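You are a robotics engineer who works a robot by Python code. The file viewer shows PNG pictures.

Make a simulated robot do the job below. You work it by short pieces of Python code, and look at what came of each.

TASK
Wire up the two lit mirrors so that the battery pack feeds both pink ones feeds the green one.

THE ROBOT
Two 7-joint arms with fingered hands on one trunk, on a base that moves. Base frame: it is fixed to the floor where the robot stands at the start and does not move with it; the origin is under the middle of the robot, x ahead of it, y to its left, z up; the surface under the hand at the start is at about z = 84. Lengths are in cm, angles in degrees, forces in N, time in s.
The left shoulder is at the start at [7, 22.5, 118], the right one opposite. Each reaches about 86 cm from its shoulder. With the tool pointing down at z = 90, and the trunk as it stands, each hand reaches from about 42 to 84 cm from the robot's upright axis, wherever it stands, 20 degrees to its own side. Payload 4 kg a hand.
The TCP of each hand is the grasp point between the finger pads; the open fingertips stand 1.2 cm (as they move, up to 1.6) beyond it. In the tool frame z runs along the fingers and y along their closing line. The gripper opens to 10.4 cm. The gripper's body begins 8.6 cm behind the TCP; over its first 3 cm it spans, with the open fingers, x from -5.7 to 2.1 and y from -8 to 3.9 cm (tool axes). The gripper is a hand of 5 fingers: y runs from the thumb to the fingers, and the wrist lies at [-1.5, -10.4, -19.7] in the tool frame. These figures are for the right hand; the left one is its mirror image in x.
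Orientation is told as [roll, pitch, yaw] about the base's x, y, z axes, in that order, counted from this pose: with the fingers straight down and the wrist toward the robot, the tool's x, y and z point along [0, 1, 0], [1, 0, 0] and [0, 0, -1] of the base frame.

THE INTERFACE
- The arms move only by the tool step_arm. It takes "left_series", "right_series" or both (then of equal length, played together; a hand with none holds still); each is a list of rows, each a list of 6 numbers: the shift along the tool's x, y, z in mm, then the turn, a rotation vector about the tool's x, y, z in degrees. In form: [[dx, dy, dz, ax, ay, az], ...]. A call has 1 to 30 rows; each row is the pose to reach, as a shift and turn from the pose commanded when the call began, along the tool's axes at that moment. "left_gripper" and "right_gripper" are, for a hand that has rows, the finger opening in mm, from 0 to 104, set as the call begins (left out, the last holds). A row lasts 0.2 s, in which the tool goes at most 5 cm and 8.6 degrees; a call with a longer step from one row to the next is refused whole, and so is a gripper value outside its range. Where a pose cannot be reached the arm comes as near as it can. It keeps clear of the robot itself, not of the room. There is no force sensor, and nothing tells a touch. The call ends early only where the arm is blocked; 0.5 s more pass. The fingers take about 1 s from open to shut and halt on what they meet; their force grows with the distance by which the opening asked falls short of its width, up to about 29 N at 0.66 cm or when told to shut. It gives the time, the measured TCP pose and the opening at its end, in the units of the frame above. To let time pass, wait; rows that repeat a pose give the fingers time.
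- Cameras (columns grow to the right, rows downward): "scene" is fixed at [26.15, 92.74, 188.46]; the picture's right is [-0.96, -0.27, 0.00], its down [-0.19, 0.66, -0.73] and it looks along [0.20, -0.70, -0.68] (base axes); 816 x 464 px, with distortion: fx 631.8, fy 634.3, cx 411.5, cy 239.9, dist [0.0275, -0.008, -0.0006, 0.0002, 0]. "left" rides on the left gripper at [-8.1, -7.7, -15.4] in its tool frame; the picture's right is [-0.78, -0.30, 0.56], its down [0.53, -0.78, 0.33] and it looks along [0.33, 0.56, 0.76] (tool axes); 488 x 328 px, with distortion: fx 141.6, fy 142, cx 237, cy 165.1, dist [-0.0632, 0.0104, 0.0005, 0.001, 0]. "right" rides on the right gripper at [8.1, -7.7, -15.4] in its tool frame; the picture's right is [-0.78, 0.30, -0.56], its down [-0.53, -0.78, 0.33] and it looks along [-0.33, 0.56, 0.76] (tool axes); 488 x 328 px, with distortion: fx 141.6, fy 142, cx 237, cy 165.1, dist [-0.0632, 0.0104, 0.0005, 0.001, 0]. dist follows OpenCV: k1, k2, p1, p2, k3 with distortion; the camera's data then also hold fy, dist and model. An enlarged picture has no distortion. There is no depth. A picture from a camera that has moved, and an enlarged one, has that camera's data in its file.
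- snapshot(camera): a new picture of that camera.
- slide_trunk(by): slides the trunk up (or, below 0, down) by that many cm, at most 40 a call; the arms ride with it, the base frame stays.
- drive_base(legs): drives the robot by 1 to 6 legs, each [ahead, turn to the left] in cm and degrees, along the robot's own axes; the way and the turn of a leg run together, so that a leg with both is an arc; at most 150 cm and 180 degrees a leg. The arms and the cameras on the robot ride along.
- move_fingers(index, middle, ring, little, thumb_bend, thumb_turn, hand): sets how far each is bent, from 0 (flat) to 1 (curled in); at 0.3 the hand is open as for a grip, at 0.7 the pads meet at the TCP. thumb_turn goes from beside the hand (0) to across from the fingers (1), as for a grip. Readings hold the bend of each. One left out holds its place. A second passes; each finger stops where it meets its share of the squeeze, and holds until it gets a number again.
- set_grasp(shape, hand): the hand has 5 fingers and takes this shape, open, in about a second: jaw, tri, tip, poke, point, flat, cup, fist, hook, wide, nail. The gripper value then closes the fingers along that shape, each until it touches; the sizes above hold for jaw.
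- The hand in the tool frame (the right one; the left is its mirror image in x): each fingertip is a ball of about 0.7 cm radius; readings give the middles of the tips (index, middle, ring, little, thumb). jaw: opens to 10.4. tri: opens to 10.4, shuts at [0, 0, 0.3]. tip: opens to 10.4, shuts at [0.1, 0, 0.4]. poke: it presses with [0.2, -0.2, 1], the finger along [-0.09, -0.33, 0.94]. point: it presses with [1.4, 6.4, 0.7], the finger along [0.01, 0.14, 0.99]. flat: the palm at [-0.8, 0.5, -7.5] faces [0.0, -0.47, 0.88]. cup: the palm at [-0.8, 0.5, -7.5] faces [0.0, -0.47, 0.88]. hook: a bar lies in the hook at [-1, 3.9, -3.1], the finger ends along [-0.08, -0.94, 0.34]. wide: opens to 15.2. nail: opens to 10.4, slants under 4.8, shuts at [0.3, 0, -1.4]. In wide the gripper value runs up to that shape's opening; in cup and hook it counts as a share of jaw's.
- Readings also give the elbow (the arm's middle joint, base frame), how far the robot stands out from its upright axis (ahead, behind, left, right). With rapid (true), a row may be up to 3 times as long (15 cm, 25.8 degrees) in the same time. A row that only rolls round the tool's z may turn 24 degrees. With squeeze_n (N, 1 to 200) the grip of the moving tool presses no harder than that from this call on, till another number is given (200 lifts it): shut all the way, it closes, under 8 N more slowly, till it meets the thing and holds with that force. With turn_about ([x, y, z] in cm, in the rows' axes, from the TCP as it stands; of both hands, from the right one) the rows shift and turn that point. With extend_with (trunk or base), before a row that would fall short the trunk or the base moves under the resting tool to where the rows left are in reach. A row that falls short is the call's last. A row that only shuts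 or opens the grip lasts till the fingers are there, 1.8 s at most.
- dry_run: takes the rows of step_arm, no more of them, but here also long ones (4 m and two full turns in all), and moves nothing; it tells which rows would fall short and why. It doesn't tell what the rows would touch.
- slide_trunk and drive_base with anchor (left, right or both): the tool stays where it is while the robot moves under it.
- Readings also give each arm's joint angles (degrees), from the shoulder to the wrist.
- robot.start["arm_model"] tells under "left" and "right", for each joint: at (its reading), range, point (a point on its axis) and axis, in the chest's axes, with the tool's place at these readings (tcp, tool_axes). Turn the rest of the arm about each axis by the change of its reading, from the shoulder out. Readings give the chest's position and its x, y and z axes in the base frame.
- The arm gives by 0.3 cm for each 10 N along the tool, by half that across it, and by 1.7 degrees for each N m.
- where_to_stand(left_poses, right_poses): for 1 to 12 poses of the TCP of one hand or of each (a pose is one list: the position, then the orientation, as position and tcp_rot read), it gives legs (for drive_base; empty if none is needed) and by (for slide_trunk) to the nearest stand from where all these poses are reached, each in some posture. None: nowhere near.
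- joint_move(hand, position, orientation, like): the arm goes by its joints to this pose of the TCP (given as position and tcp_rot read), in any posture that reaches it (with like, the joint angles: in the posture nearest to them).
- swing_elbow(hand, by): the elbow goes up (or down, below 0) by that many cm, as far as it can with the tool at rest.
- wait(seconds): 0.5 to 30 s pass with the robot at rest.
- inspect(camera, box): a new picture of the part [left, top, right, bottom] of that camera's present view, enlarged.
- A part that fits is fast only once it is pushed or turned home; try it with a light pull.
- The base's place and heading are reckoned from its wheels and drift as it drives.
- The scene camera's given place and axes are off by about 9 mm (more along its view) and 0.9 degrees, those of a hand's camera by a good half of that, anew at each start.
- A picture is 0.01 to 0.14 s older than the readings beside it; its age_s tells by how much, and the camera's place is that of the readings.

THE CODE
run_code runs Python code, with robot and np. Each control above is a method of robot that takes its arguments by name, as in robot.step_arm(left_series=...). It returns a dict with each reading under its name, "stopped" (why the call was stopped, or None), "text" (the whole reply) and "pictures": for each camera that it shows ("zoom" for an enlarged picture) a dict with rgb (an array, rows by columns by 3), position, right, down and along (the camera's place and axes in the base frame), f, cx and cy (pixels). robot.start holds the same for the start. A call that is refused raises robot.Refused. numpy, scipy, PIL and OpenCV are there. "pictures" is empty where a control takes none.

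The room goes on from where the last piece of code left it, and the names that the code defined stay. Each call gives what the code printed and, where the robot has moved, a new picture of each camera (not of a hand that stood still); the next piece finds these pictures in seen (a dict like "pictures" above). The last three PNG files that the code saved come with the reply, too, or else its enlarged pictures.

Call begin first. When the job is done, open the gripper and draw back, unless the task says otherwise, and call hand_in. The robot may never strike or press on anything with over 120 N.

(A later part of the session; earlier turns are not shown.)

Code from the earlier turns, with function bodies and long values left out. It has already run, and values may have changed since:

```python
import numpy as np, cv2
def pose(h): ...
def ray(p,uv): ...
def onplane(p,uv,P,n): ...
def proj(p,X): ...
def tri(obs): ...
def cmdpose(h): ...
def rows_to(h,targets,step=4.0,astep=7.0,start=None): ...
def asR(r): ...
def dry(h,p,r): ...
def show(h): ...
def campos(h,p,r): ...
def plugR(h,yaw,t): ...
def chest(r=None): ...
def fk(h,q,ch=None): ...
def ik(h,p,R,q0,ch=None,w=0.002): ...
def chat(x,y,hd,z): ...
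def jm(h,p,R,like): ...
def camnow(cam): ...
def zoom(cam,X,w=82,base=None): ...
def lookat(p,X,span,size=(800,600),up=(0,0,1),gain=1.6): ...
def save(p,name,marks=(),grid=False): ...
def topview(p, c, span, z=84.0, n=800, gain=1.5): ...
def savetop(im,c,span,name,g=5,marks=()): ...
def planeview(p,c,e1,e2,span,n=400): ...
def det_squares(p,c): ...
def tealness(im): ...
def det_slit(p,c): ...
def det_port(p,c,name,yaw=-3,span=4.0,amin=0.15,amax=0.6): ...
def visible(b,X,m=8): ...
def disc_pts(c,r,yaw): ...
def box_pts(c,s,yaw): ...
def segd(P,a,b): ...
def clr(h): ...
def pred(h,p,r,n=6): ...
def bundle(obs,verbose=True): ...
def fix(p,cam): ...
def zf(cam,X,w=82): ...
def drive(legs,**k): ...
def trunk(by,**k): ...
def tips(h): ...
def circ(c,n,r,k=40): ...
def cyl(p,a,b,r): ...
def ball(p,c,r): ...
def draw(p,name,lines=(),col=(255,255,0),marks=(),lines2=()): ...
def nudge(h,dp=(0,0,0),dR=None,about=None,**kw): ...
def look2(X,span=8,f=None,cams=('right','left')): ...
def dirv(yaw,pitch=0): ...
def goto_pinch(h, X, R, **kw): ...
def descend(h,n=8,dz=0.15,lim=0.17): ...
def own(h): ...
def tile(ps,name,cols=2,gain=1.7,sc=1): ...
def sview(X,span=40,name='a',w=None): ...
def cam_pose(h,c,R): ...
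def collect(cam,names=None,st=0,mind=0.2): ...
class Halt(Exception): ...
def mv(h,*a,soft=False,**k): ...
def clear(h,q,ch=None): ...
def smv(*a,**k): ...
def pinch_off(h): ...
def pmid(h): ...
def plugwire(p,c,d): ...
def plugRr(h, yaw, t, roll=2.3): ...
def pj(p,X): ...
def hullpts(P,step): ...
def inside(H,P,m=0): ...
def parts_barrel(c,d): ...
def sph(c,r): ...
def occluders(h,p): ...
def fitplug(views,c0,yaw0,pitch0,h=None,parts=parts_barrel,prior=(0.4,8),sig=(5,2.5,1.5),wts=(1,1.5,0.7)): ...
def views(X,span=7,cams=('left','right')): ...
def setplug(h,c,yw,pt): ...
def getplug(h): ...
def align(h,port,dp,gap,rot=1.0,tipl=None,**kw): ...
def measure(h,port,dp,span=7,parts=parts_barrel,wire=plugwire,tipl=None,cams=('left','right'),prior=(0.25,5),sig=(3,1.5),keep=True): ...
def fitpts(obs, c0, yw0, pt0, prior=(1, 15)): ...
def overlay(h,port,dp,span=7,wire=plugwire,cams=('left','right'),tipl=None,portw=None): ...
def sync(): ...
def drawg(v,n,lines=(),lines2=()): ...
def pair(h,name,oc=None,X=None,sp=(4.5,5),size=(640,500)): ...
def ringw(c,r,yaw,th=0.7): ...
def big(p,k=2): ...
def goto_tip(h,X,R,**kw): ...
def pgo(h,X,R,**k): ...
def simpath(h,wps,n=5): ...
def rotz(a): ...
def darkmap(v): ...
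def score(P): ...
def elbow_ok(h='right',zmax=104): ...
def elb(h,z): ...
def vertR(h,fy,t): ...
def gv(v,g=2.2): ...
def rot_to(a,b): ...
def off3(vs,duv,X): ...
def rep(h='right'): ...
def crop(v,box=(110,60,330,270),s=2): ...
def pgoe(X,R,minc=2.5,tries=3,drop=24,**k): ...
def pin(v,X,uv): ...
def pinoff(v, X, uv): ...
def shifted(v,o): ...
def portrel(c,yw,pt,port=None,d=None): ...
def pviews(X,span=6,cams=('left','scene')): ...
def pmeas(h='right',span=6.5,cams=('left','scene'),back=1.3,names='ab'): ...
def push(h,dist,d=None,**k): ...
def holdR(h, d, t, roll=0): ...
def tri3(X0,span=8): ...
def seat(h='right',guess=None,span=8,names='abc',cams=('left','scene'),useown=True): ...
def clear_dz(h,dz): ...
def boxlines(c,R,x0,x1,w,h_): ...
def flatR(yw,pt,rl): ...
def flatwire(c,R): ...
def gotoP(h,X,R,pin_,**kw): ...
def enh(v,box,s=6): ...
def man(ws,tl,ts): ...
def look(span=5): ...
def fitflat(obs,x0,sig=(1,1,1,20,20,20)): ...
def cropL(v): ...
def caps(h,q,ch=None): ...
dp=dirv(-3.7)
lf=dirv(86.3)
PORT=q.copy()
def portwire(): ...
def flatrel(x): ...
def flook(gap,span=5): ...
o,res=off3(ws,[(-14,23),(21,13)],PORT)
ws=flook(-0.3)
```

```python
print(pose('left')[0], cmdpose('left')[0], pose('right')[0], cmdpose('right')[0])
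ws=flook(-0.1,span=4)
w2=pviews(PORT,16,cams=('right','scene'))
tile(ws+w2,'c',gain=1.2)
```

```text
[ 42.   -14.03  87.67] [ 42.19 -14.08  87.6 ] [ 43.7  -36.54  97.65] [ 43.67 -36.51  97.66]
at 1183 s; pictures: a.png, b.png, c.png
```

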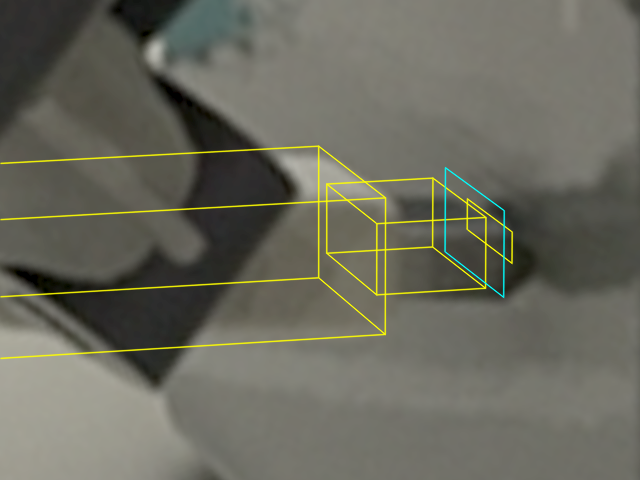

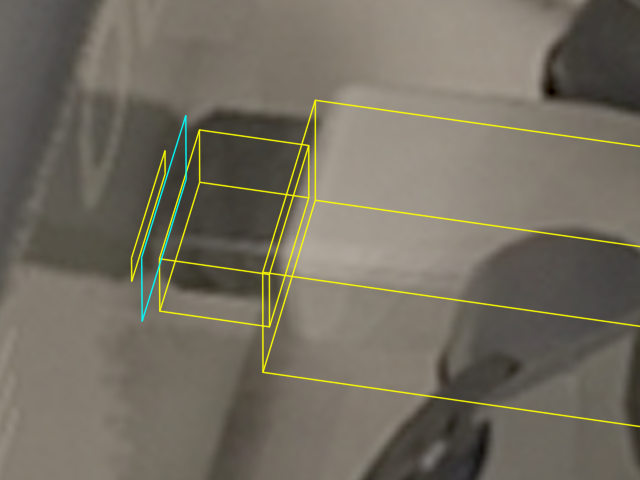

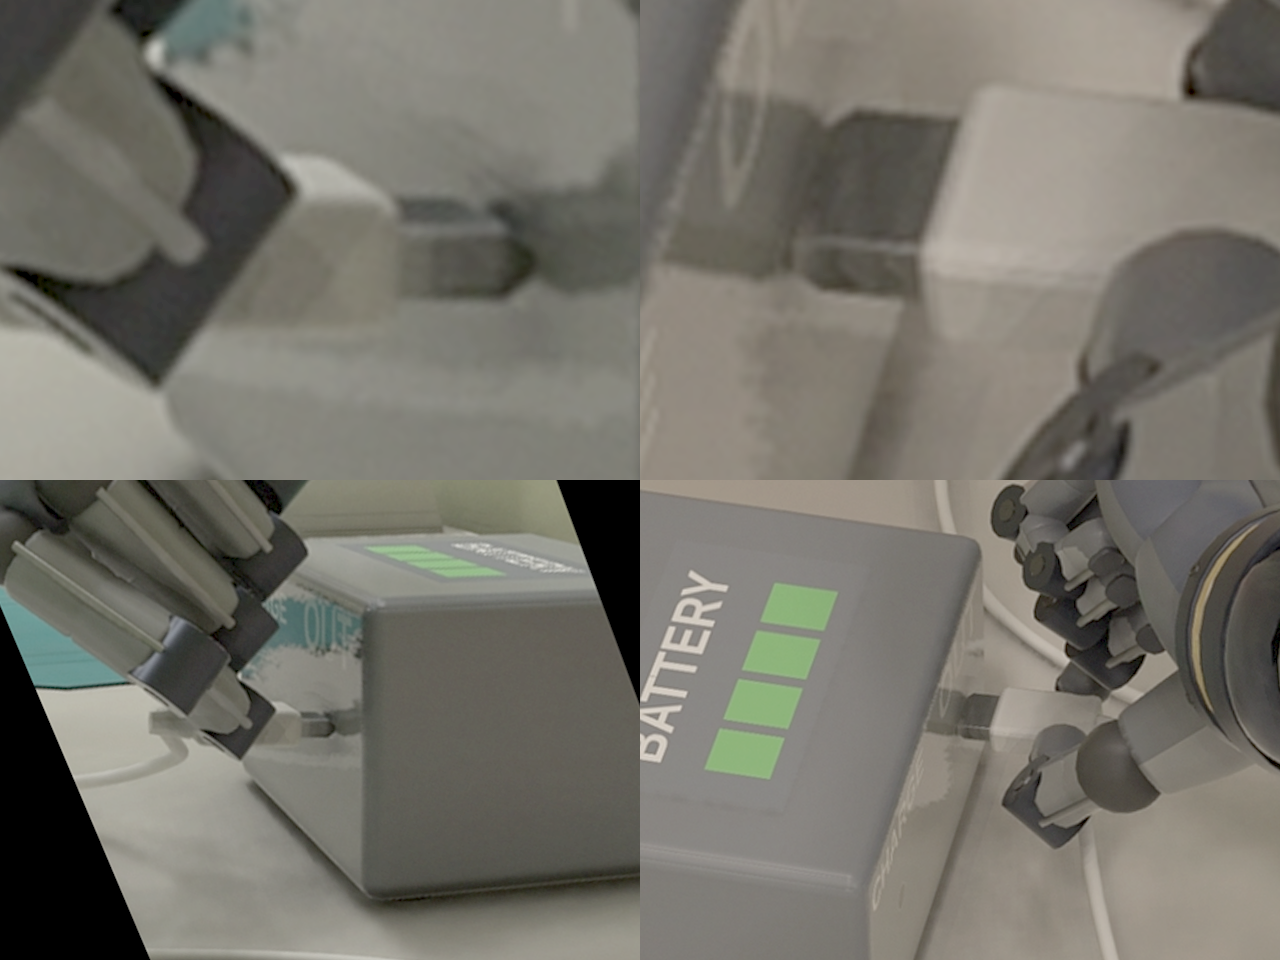

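```python
sav_contact=ws
push('left',-0.9)
print(pose('left')[0], cmdpose('left')[0], pose('right')[0], cmdpose('right')[0])
ws=flook(0.6,span=4)
def enh(v,lo=2,hi=98,box=None):
    g=v['rgb'].astype(float)
    r=g if box is None else g[box[1]:box[3],box[0]:box[2]]
    a,b=np.percentile(r,[lo,hi]); return np.clip((g-a)/(b-a)*255,0,255).astype(np.uint8)
tile(ws+[enh(ws[0],box=(420,120,620,340)),enh(ws[1],box=(100,80,240,340))],'c',gain=1.0)
```

```text
cmd-meas along 0.05 [0.05 0.01 0.19]
t 1184.4 open 1.18 [-0.27  1.27 -1.36 -0.11 -1.48 -1.43]
[ 41.24 -14.04  87.41] [ 41.29 -14.03  87.6 ] [ 43.66 -36.41  97.57] [ 43.67 -36.51  97.66]
at 1184 s; pictures: scene, left, a.png, b.png, c.png
```

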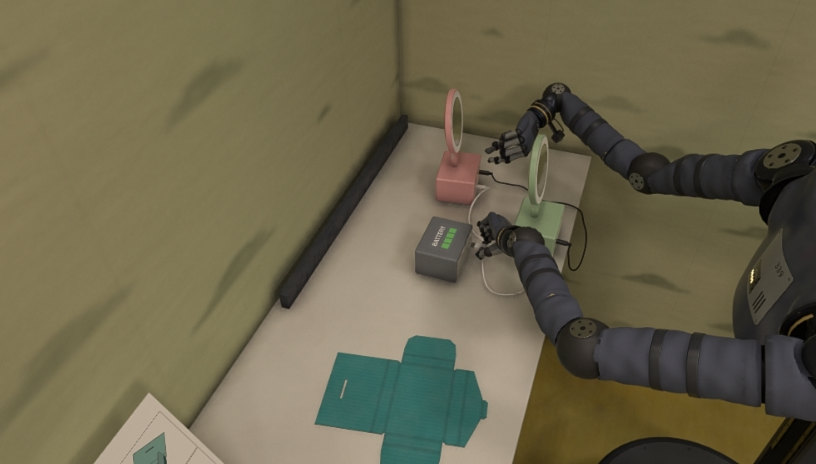

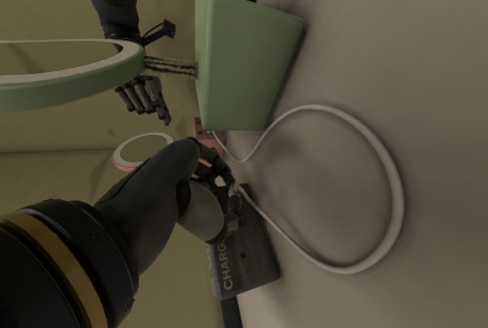

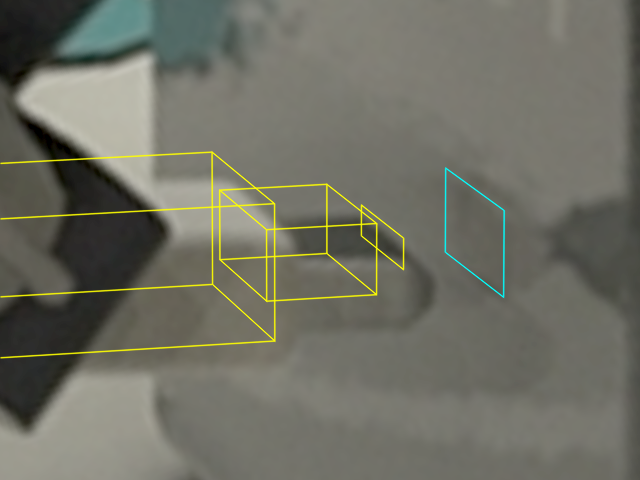

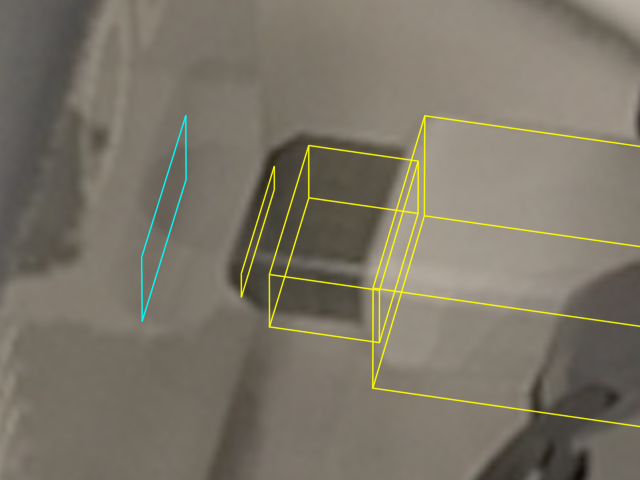

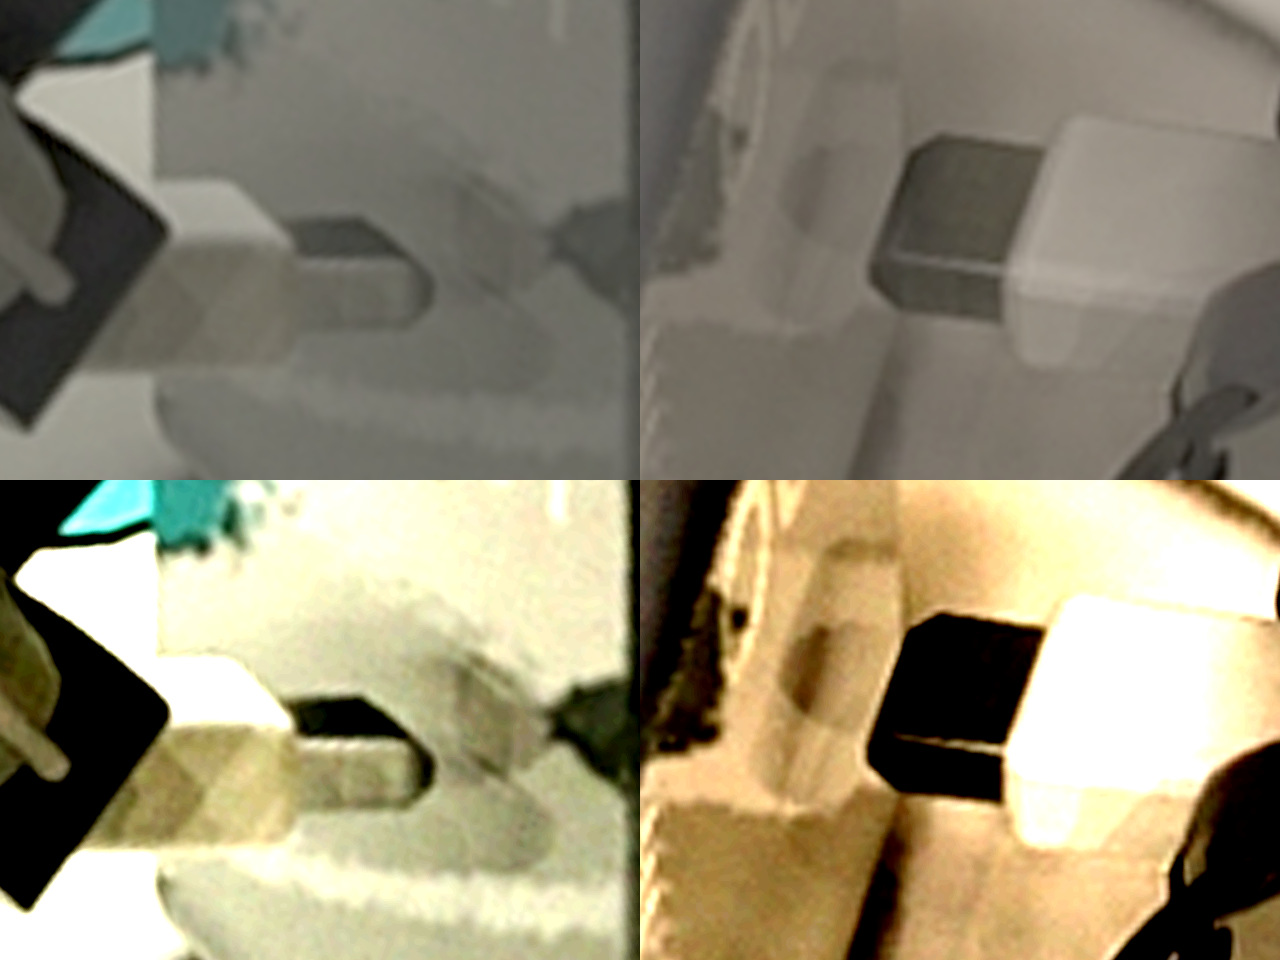

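```python
nudge('left',0.09*lf+np.array([0,0,-0.04]),step=0.15,quiet=True)
push('left',0.55)
print(pose('left')[0], cmdpose('left')[0], pose('right')[0], cmdpose('right')[0])
ws=flook(0.1,span=4)
tile(ws+[enh(ws[0],box=(420,120,620,340)),enh(ws[1],box=(100,80,240,340))],'c',gain=1.0)
```

```text
cmd-meas along 0.03 [0.03 0.01 0.03]
t 1186.1 open 1.18 [-0.27  1.27 -1.36 -0.11 -1.48 -1.43]
[ 41.82 -13.98  87.53] [ 41.85 -13.97  87.56] [ 43.64 -36.41  97.58] [ 43.67 -36.51  97.66]
at 1186 s; pictures: scene, left, a.png, b.png, c.png
```

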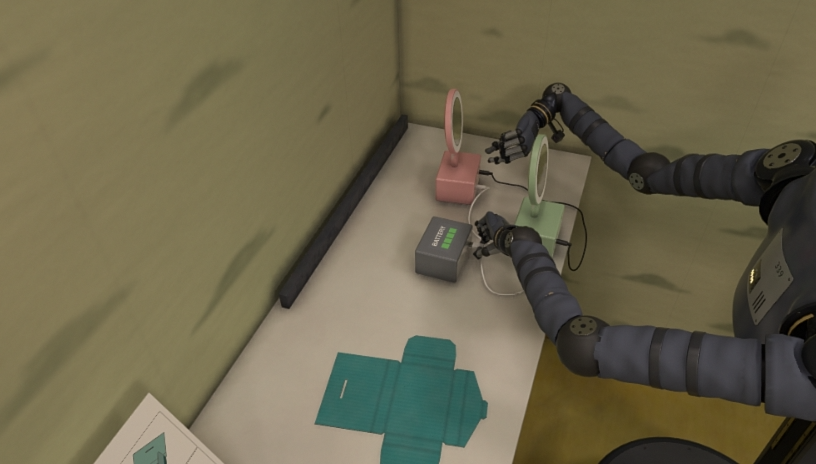

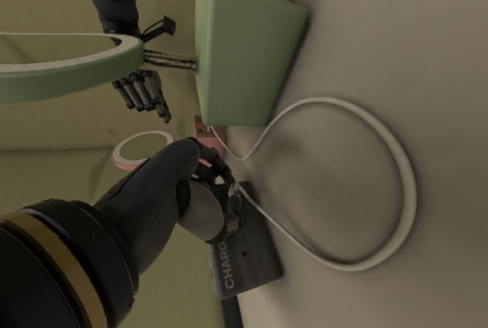

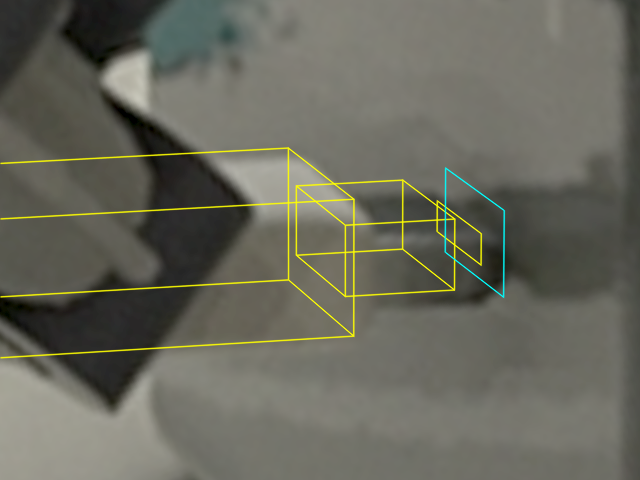

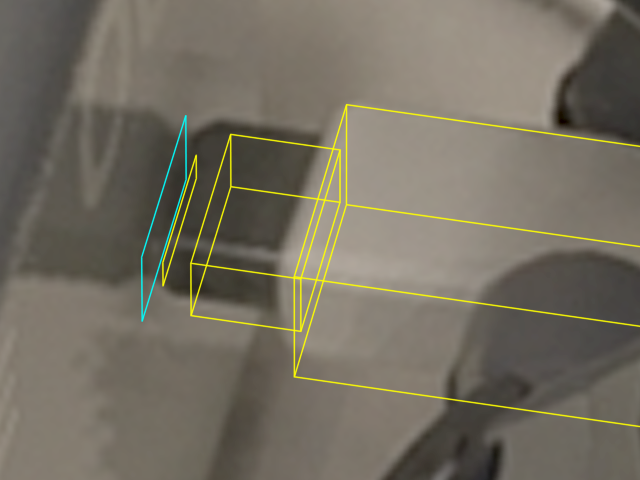

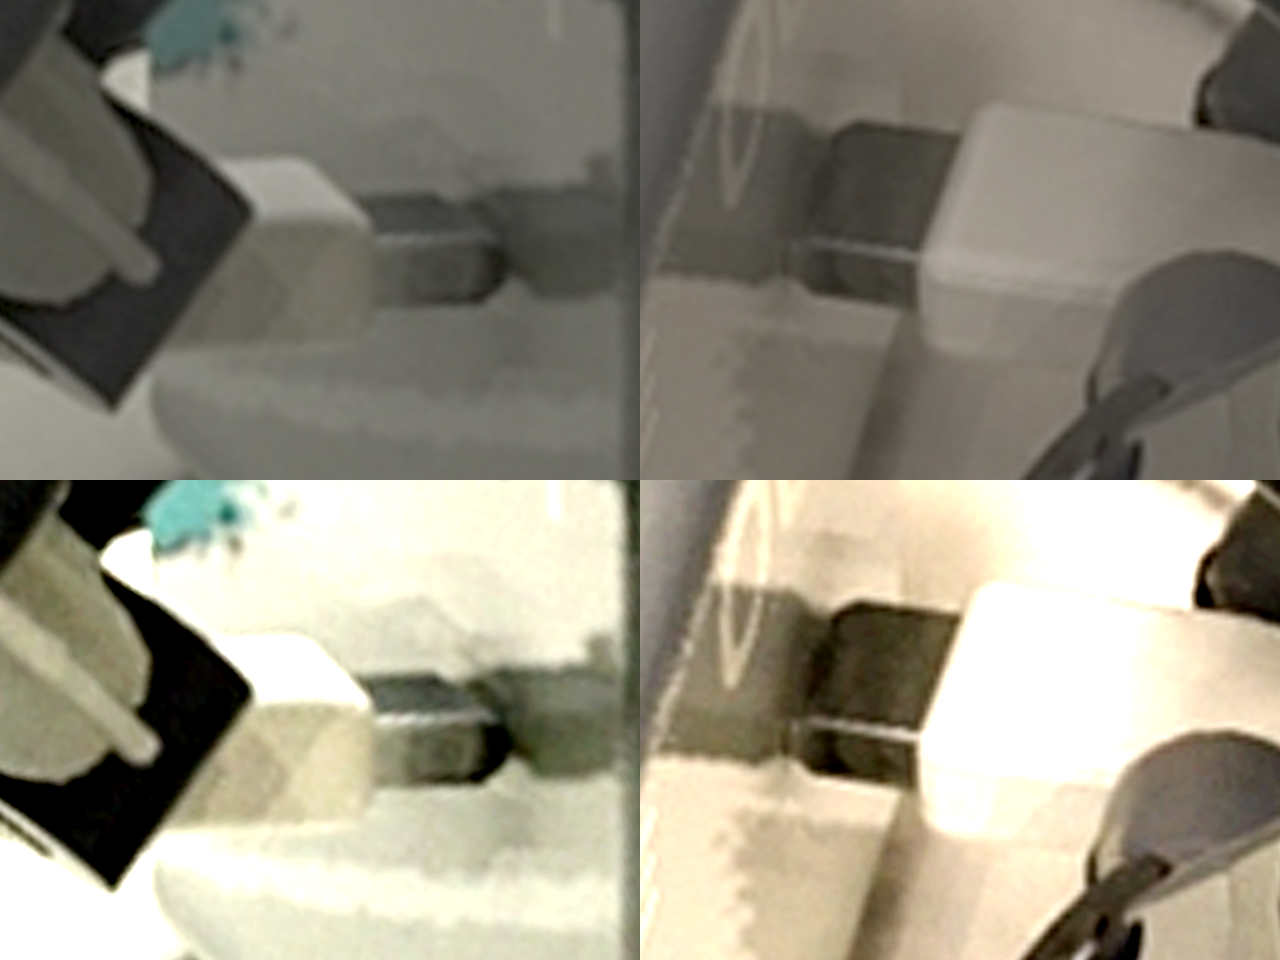

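```python
nudge('left',0.08*lf+np.array([0,0,0.02]),step=0.15,quiet=True)
ims=[]
for k in range(2):
    push('left',0.15)
    print(pose('left')[0], cmdpose('left')[0])
    ws=flook(-0.05-0.15*k,span=4); ims+=ws
tile(ims,'c',gain=1.0)
```

```text
cmd-meas along 0.06 [ 0.05 -0.06 -0.06]
t 1187.0 open 1.18 [-0.27  1.27 -1.36 -0.17 -1.48 -1.57]
[ 41.95 -13.84  87.64] [ 42.   -13.9   87.58]
cmd-meas along 0.10 [ 0.09 -0.12 -0.06]
t 1187.5 open 1.19 [-0.25  1.25 -1.27 -0.33 -1.5  -1.46]
[ 42.06 -13.79  87.64] [ 42.15 -13.91  87.58]
at 1188 s; pictures: scene, a.png, b.png, c.png
```

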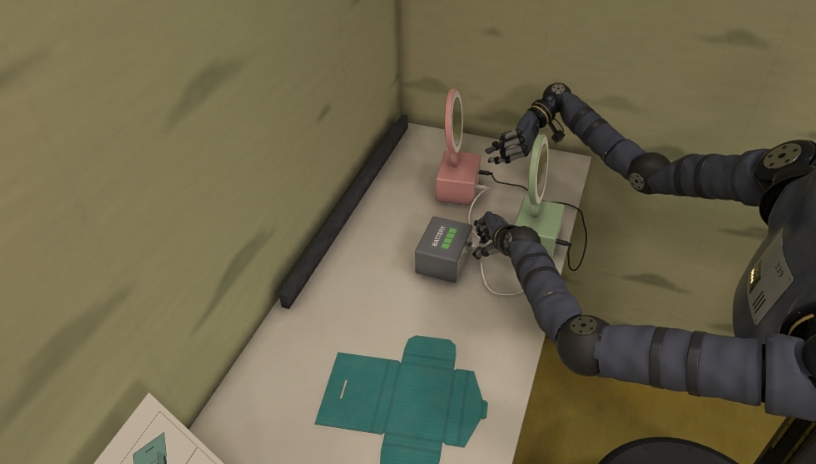

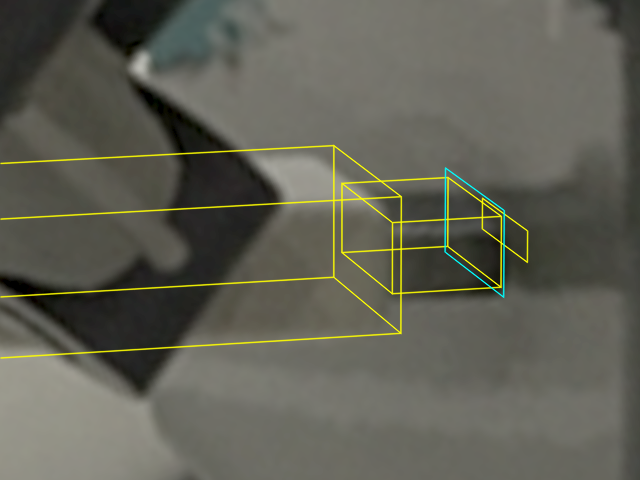

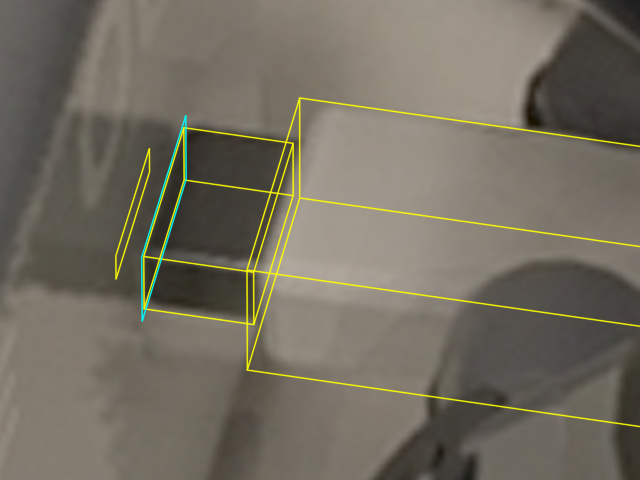

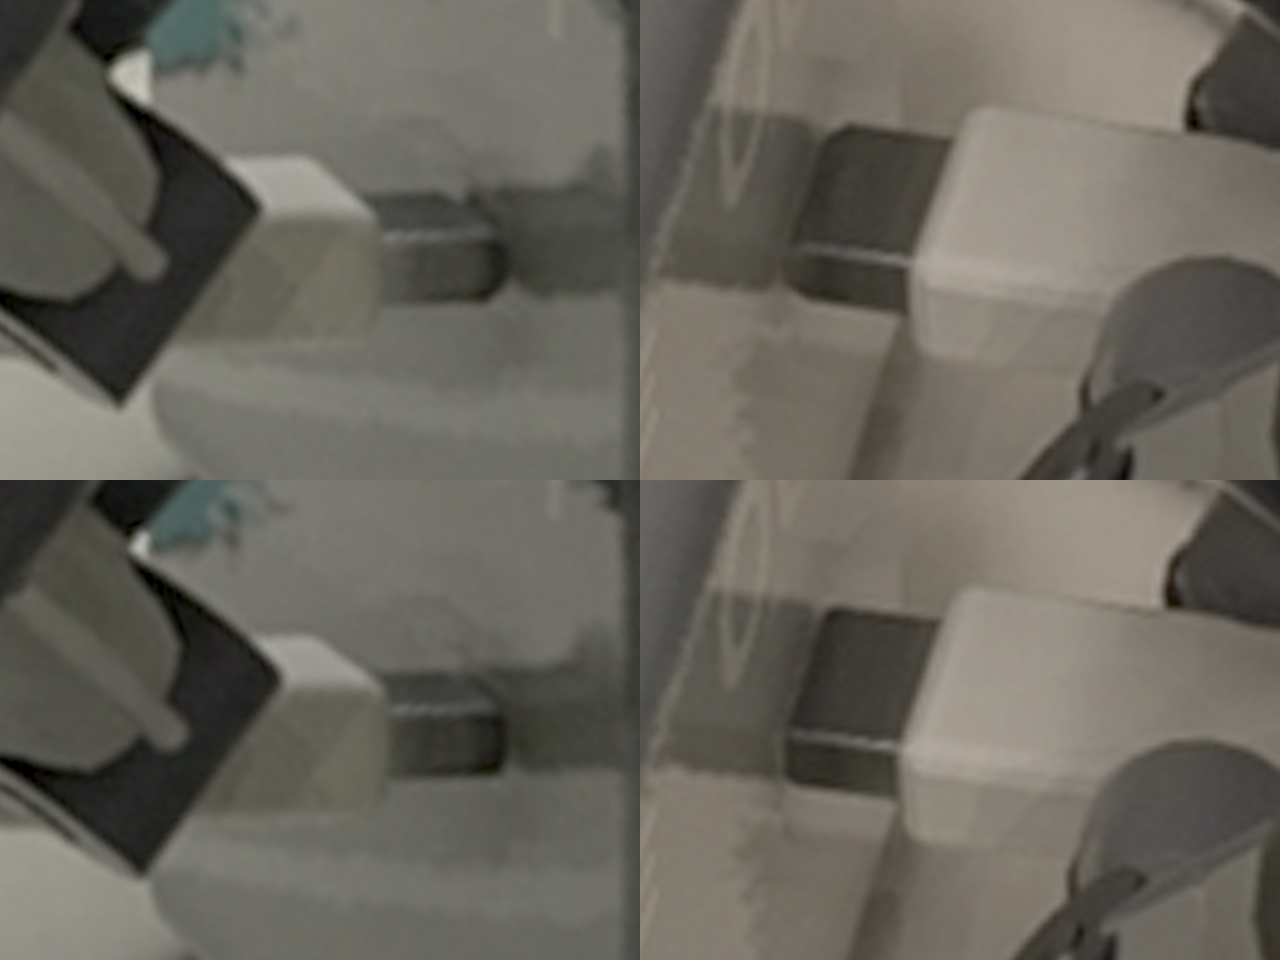

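```python
ims=[]
for k in range(2):
    push('left',0.2)
    print(pose('left')[0], cmdpose('left')[0])
    ws=flook(-0.2-0.15*k,span=4); ims+=ws
tile(ims,'c',gain=1.0)
```

```text
cmd-meas along 0.20 [ 0.2  -0.   -0.16]
t 1188.4 open 1.17 [-0.33  1.17 -1.39 -0.33 -1.5  -1.46]
[ 42.15 -13.92  87.74] [ 42.35 -13.92  87.58]
cmd-meas along 0.37 [ 0.37 -0.02 -0.18]
t 1189.0 open 1.17 [-0.3   1.3  -1.36 -0.33 -1.5  -1.46]
[ 42.18 -13.92  87.76] [ 42.55 -13.94  87.58]
at 1189 s; pictures: scene, a.png, b.png, c.png
```

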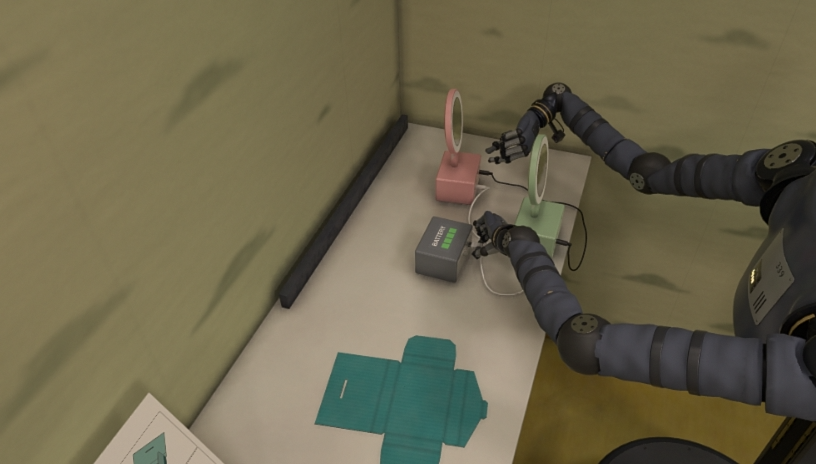

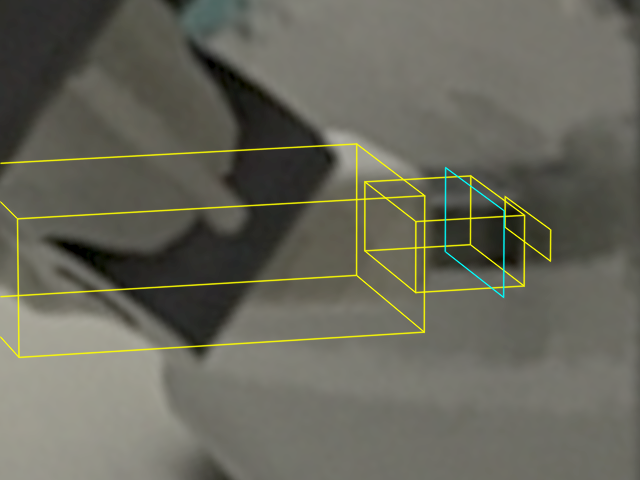

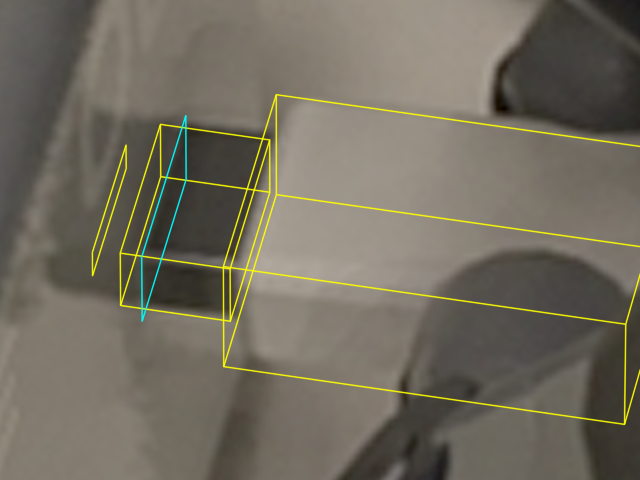

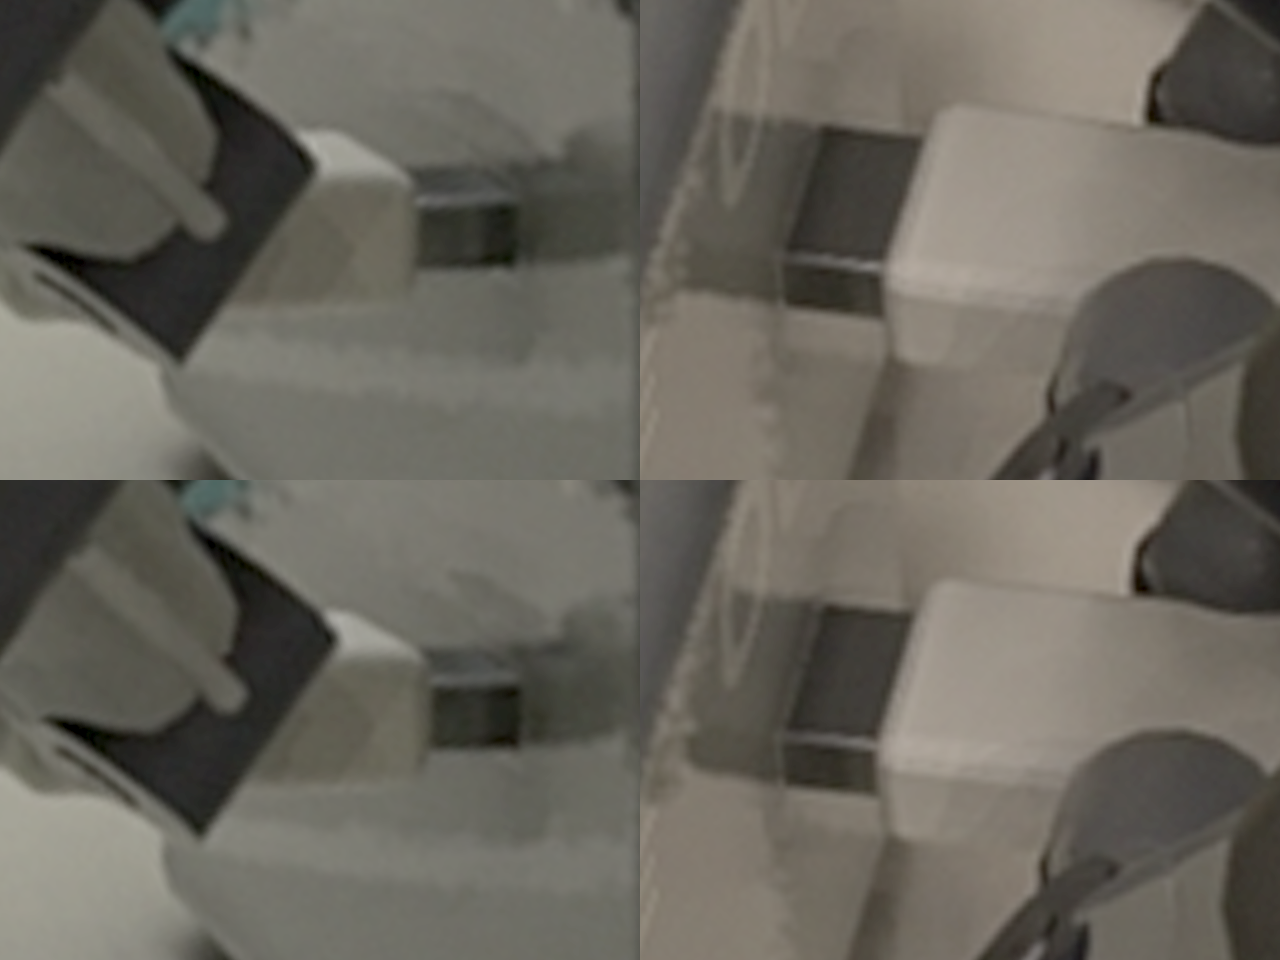

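```python
ims=[]
for k in range(2):
    push('left',0.3)
    print(pose('left')[0], cmdpose('left')[0])
    ws=flook(-0.5-0.2*k,span=5); ims+=ws
tile(ims,'c',gain=1.0)
```

```text
cmd-meas along 0.42 [ 0.42 -0.05 -0.01]
t 1189.7 open 1.18 [-0.3   1.3  -1.36 -0.33 -1.5  -1.46]
[ 42.43 -13.91  87.59] [ 42.85 -13.96  87.58]
cmd-meas along 0.46 [ 0.46 -0.03 -0.1 ]
t 1190.7 open 1.19 [-0.3   1.3  -1.36 -0.33 -1.5  -1.46]
[ 42.69 -13.95  87.68] [ 43.15 -13.98  87.58]
at 1191 s; pictures: scene, left, a.png, b.png, c.png
```

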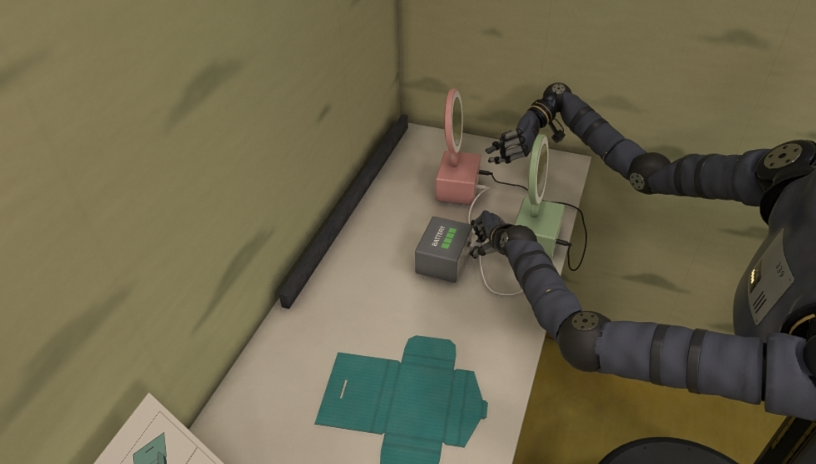

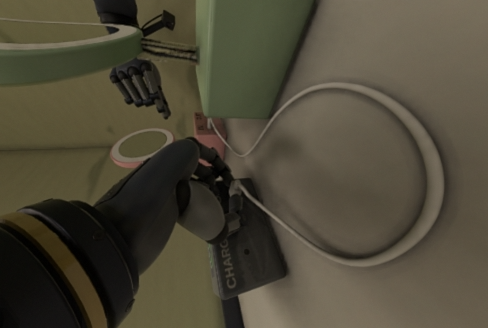

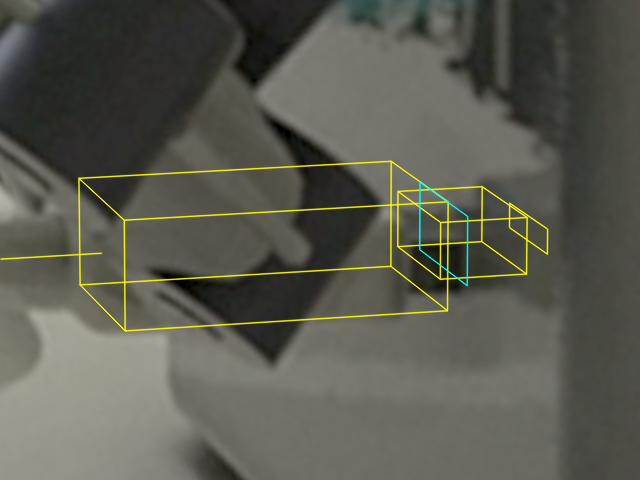

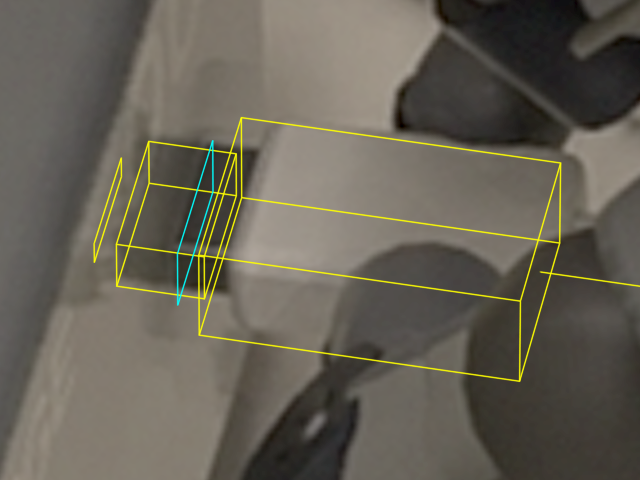

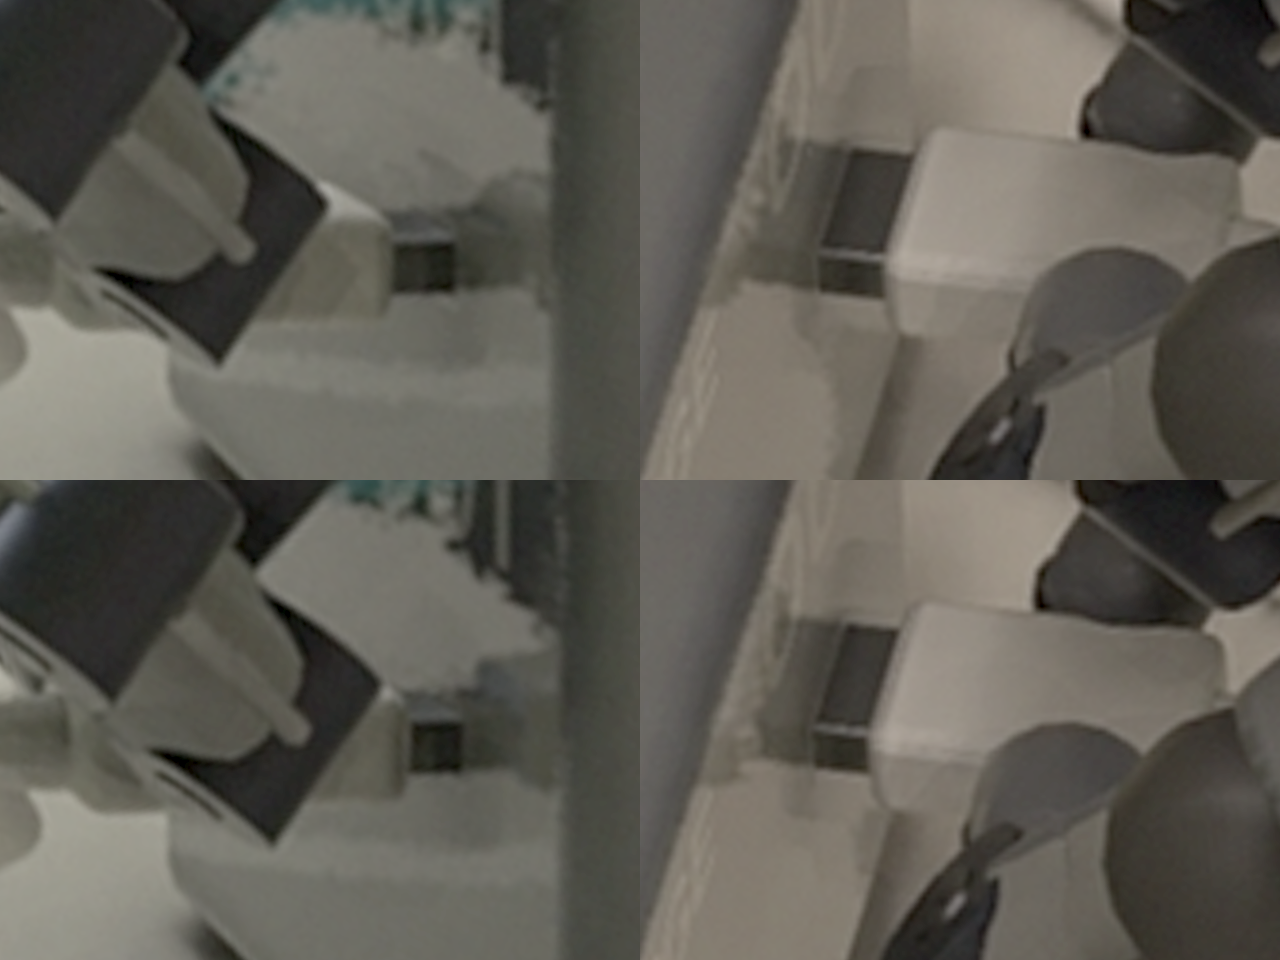

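```python
push('left',-0.25)
mv('left',*cmdpose('left'),grip=0,squeeze_n=12,hold=2,quiet=True); rep('left')
mv('left',*cmdpose('left'),grip=0,squeeze_n=14,hold=2,quiet=True); rep('left')
ims=[]
ws=flook(-0.5,span=5); ims+=ws
push('left',0.5)
print(pose('left')[0], cmdpose('left')[0])
ws=flook(-0.7,span=5); ims+=ws
tile(ims,'c',gain=1.0)
```

```text
cmd-meas along 0.22 [ 0.21 -0.09 -0.01]
t 1191.3 open 1.16 [-0.31  1.29 -1.3  -0.21 -1.51 -1.43]
t 1192.0 open 1.18 [-0.31  1.29 -1.3  -0.21 -1.51 -1.43]
t 1193.1 open 1.21 [-0.3   1.32 -1.39 -0.21 -1.51 -1.43]
cmd-meas along 0.51 [0.51 0.03 0.07]
t 1194.2 open 1.23 [-0.44  1.24 -1.39 -0.27 -1.51 -1.51]
[ 42.89 -14.02  87.51] [ 43.4  -13.99  87.58]
at 1194 s; pictures: scene, a.png, b.png, c.png
```

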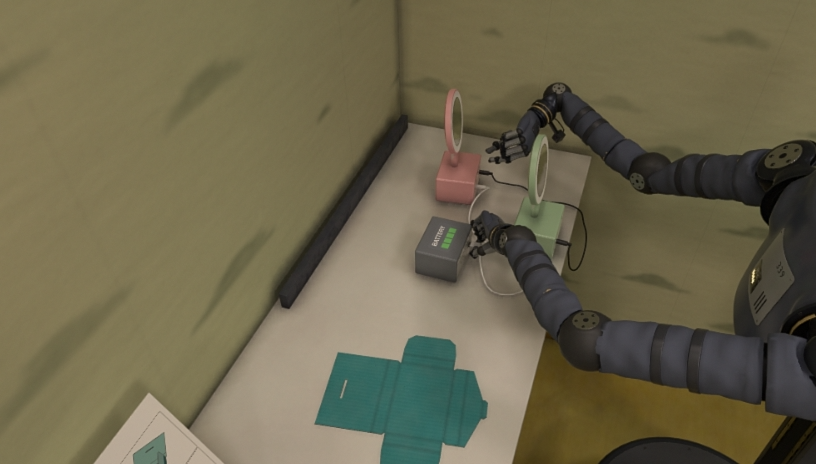

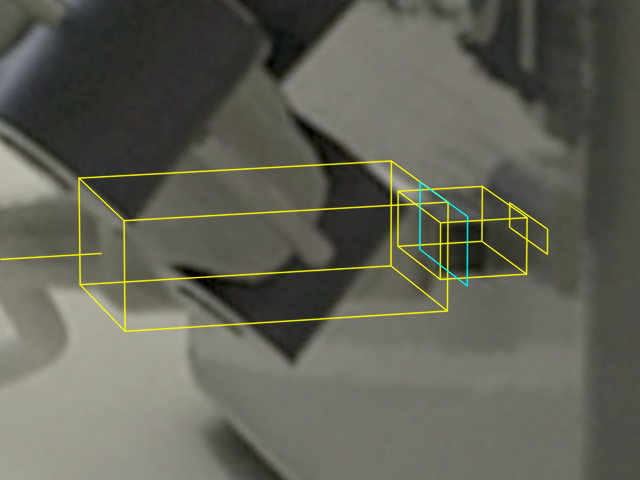

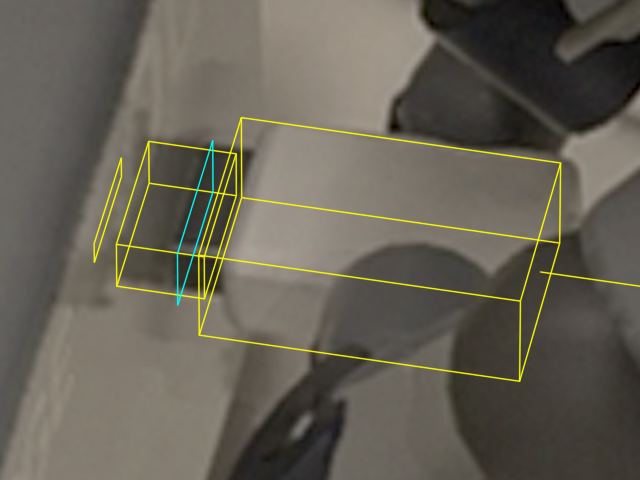

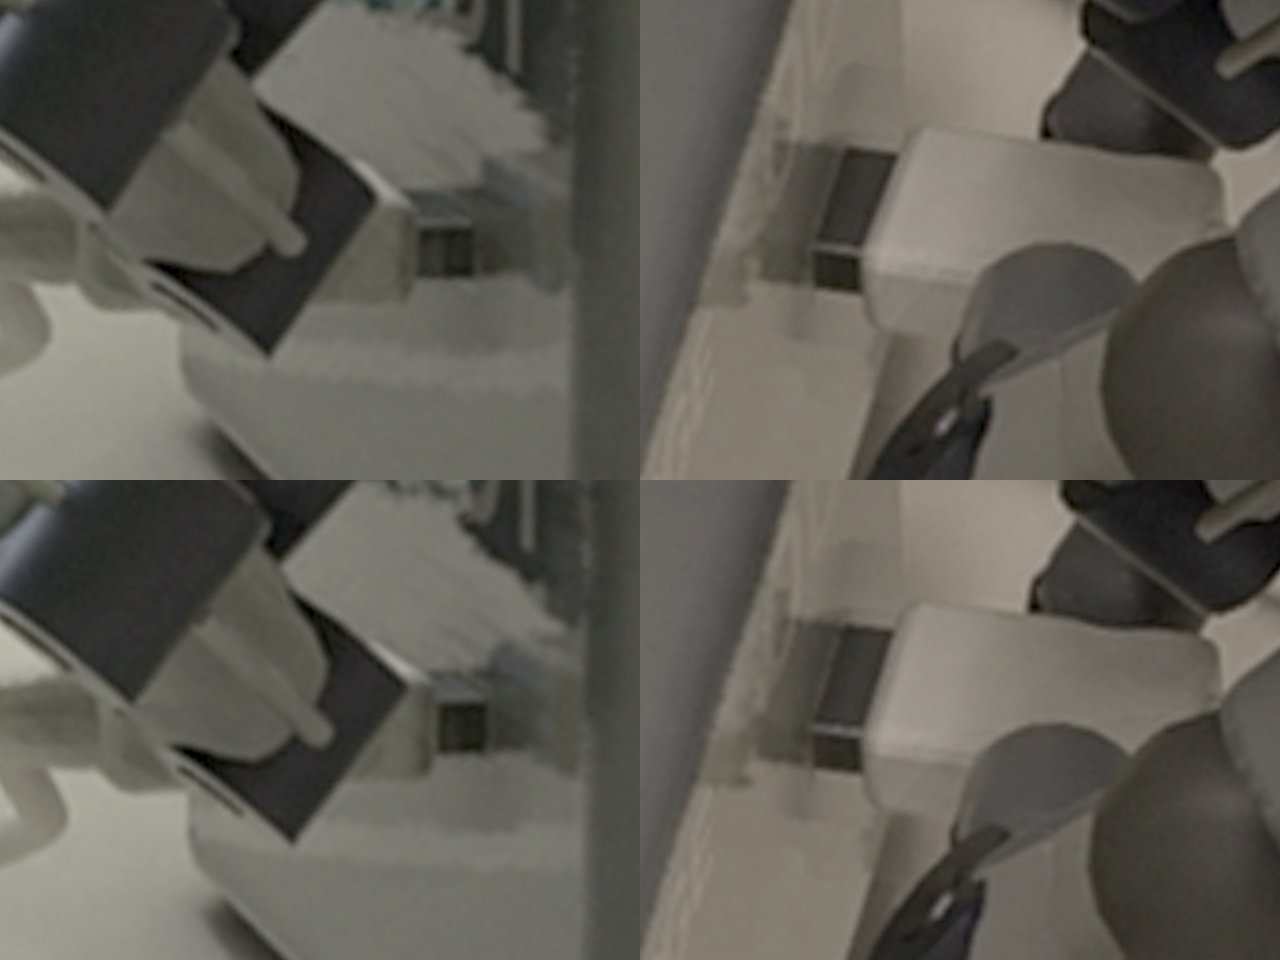

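```python
w2=pviews(PORT-1*dp,12,cams=('right','scene'))
w3=pviews(PORT-1*dp,7,cams=('right','scene'))
tile(w2+w3,'c',gain=1.2)
print(np.round(pose('left')[1],3)); print(np.round(cmdpose('left')[1],3))
```

```text
[[ 0.74 -0.09  0.67]
 [-0.03 -0.99 -0.1 ]
 [ 0.68  0.06 -0.73]]
[[ 0.74 -0.09  0.67]
 [-0.03 -0.99 -0.11]
 [ 0.67  0.06 -0.74]]
at 1194 s; pictures: c.png
```

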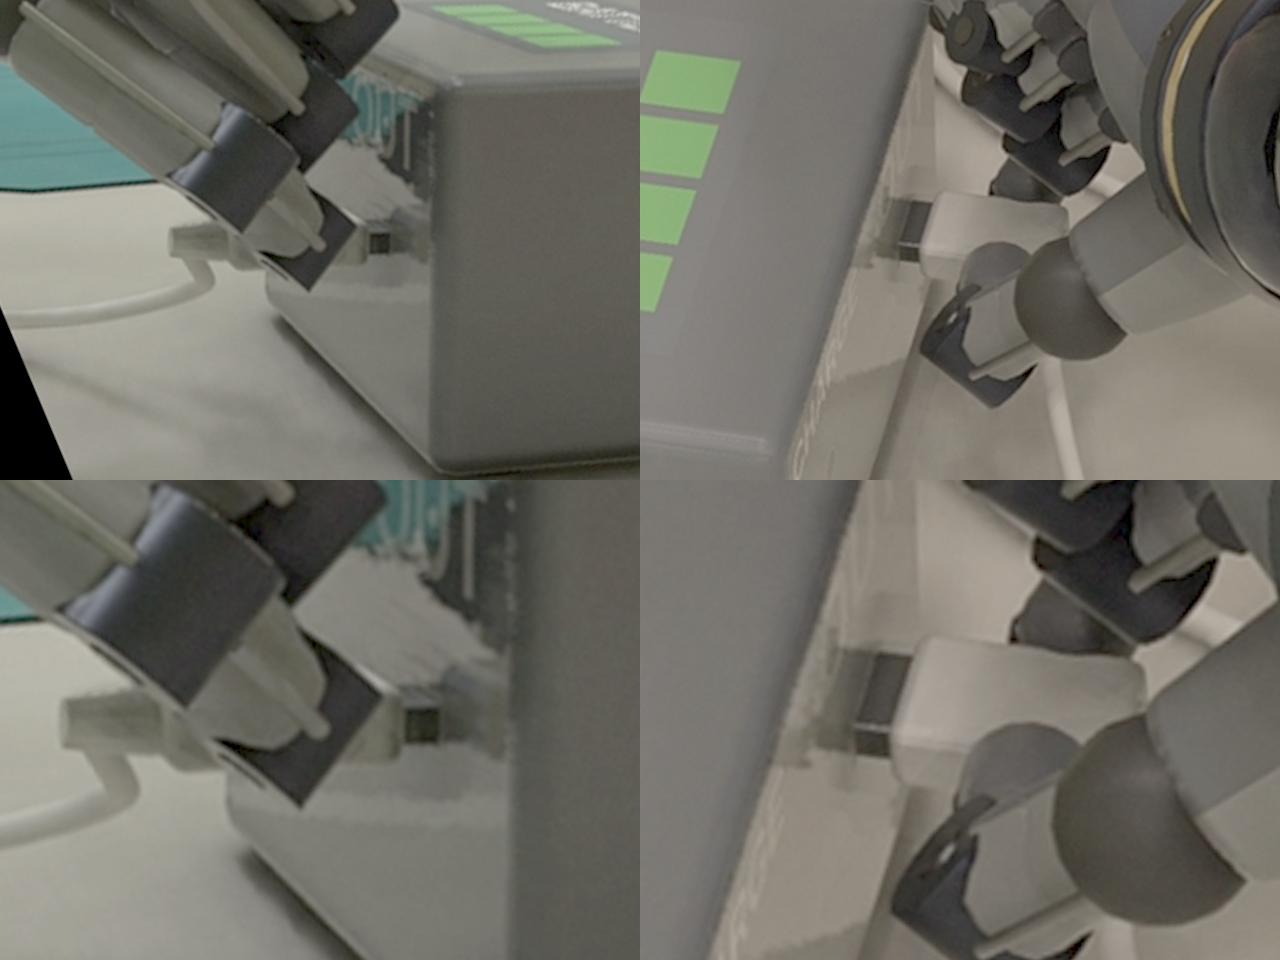

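```python
print(np.round(tips('left'),2)); print('dist to face',np.round((PORT-tips('left'))@dp,2))
ims=[]
for k in range(2):
    nudge('left',(0,0,-0.12),step=0.15,quiet=True)
    e=cmdpose('left')[0]-pose('left')[0]; print(pose('left')[0],np.round(e,2)); rep('left')
    ws=flook(-0.6,span=7); ims+=ws
tile(ims,'c',gain=1.1)
```

```text
[[ 41.52 -15.1   88.31]
 [ 39.59 -13.12  92.42]
 [ 40.4  -13.02  93.98]
 [ 40.89 -12.8   95.25]
 [ 41.81 -12.36  88.35]]
dist to face [2.04 4.1  3.3  2.82 1.93]
[ 43.09 -14.13  87.48] [ 0.31  0.14 -0.02]
t 1194.8 open 1.23 [-0.44  1.24 -1.39 -0.27 -1.51 -1.51]
[ 43.09 -14.11  87.44] [ 0.31  0.12 -0.1 ]
t 1195.3 open 1.23 [-0.44  1.24 -1.39 -0.27 -1.51 -1.51]
at 1195 s; pictures: scene, a.png, b.png, c.png
```

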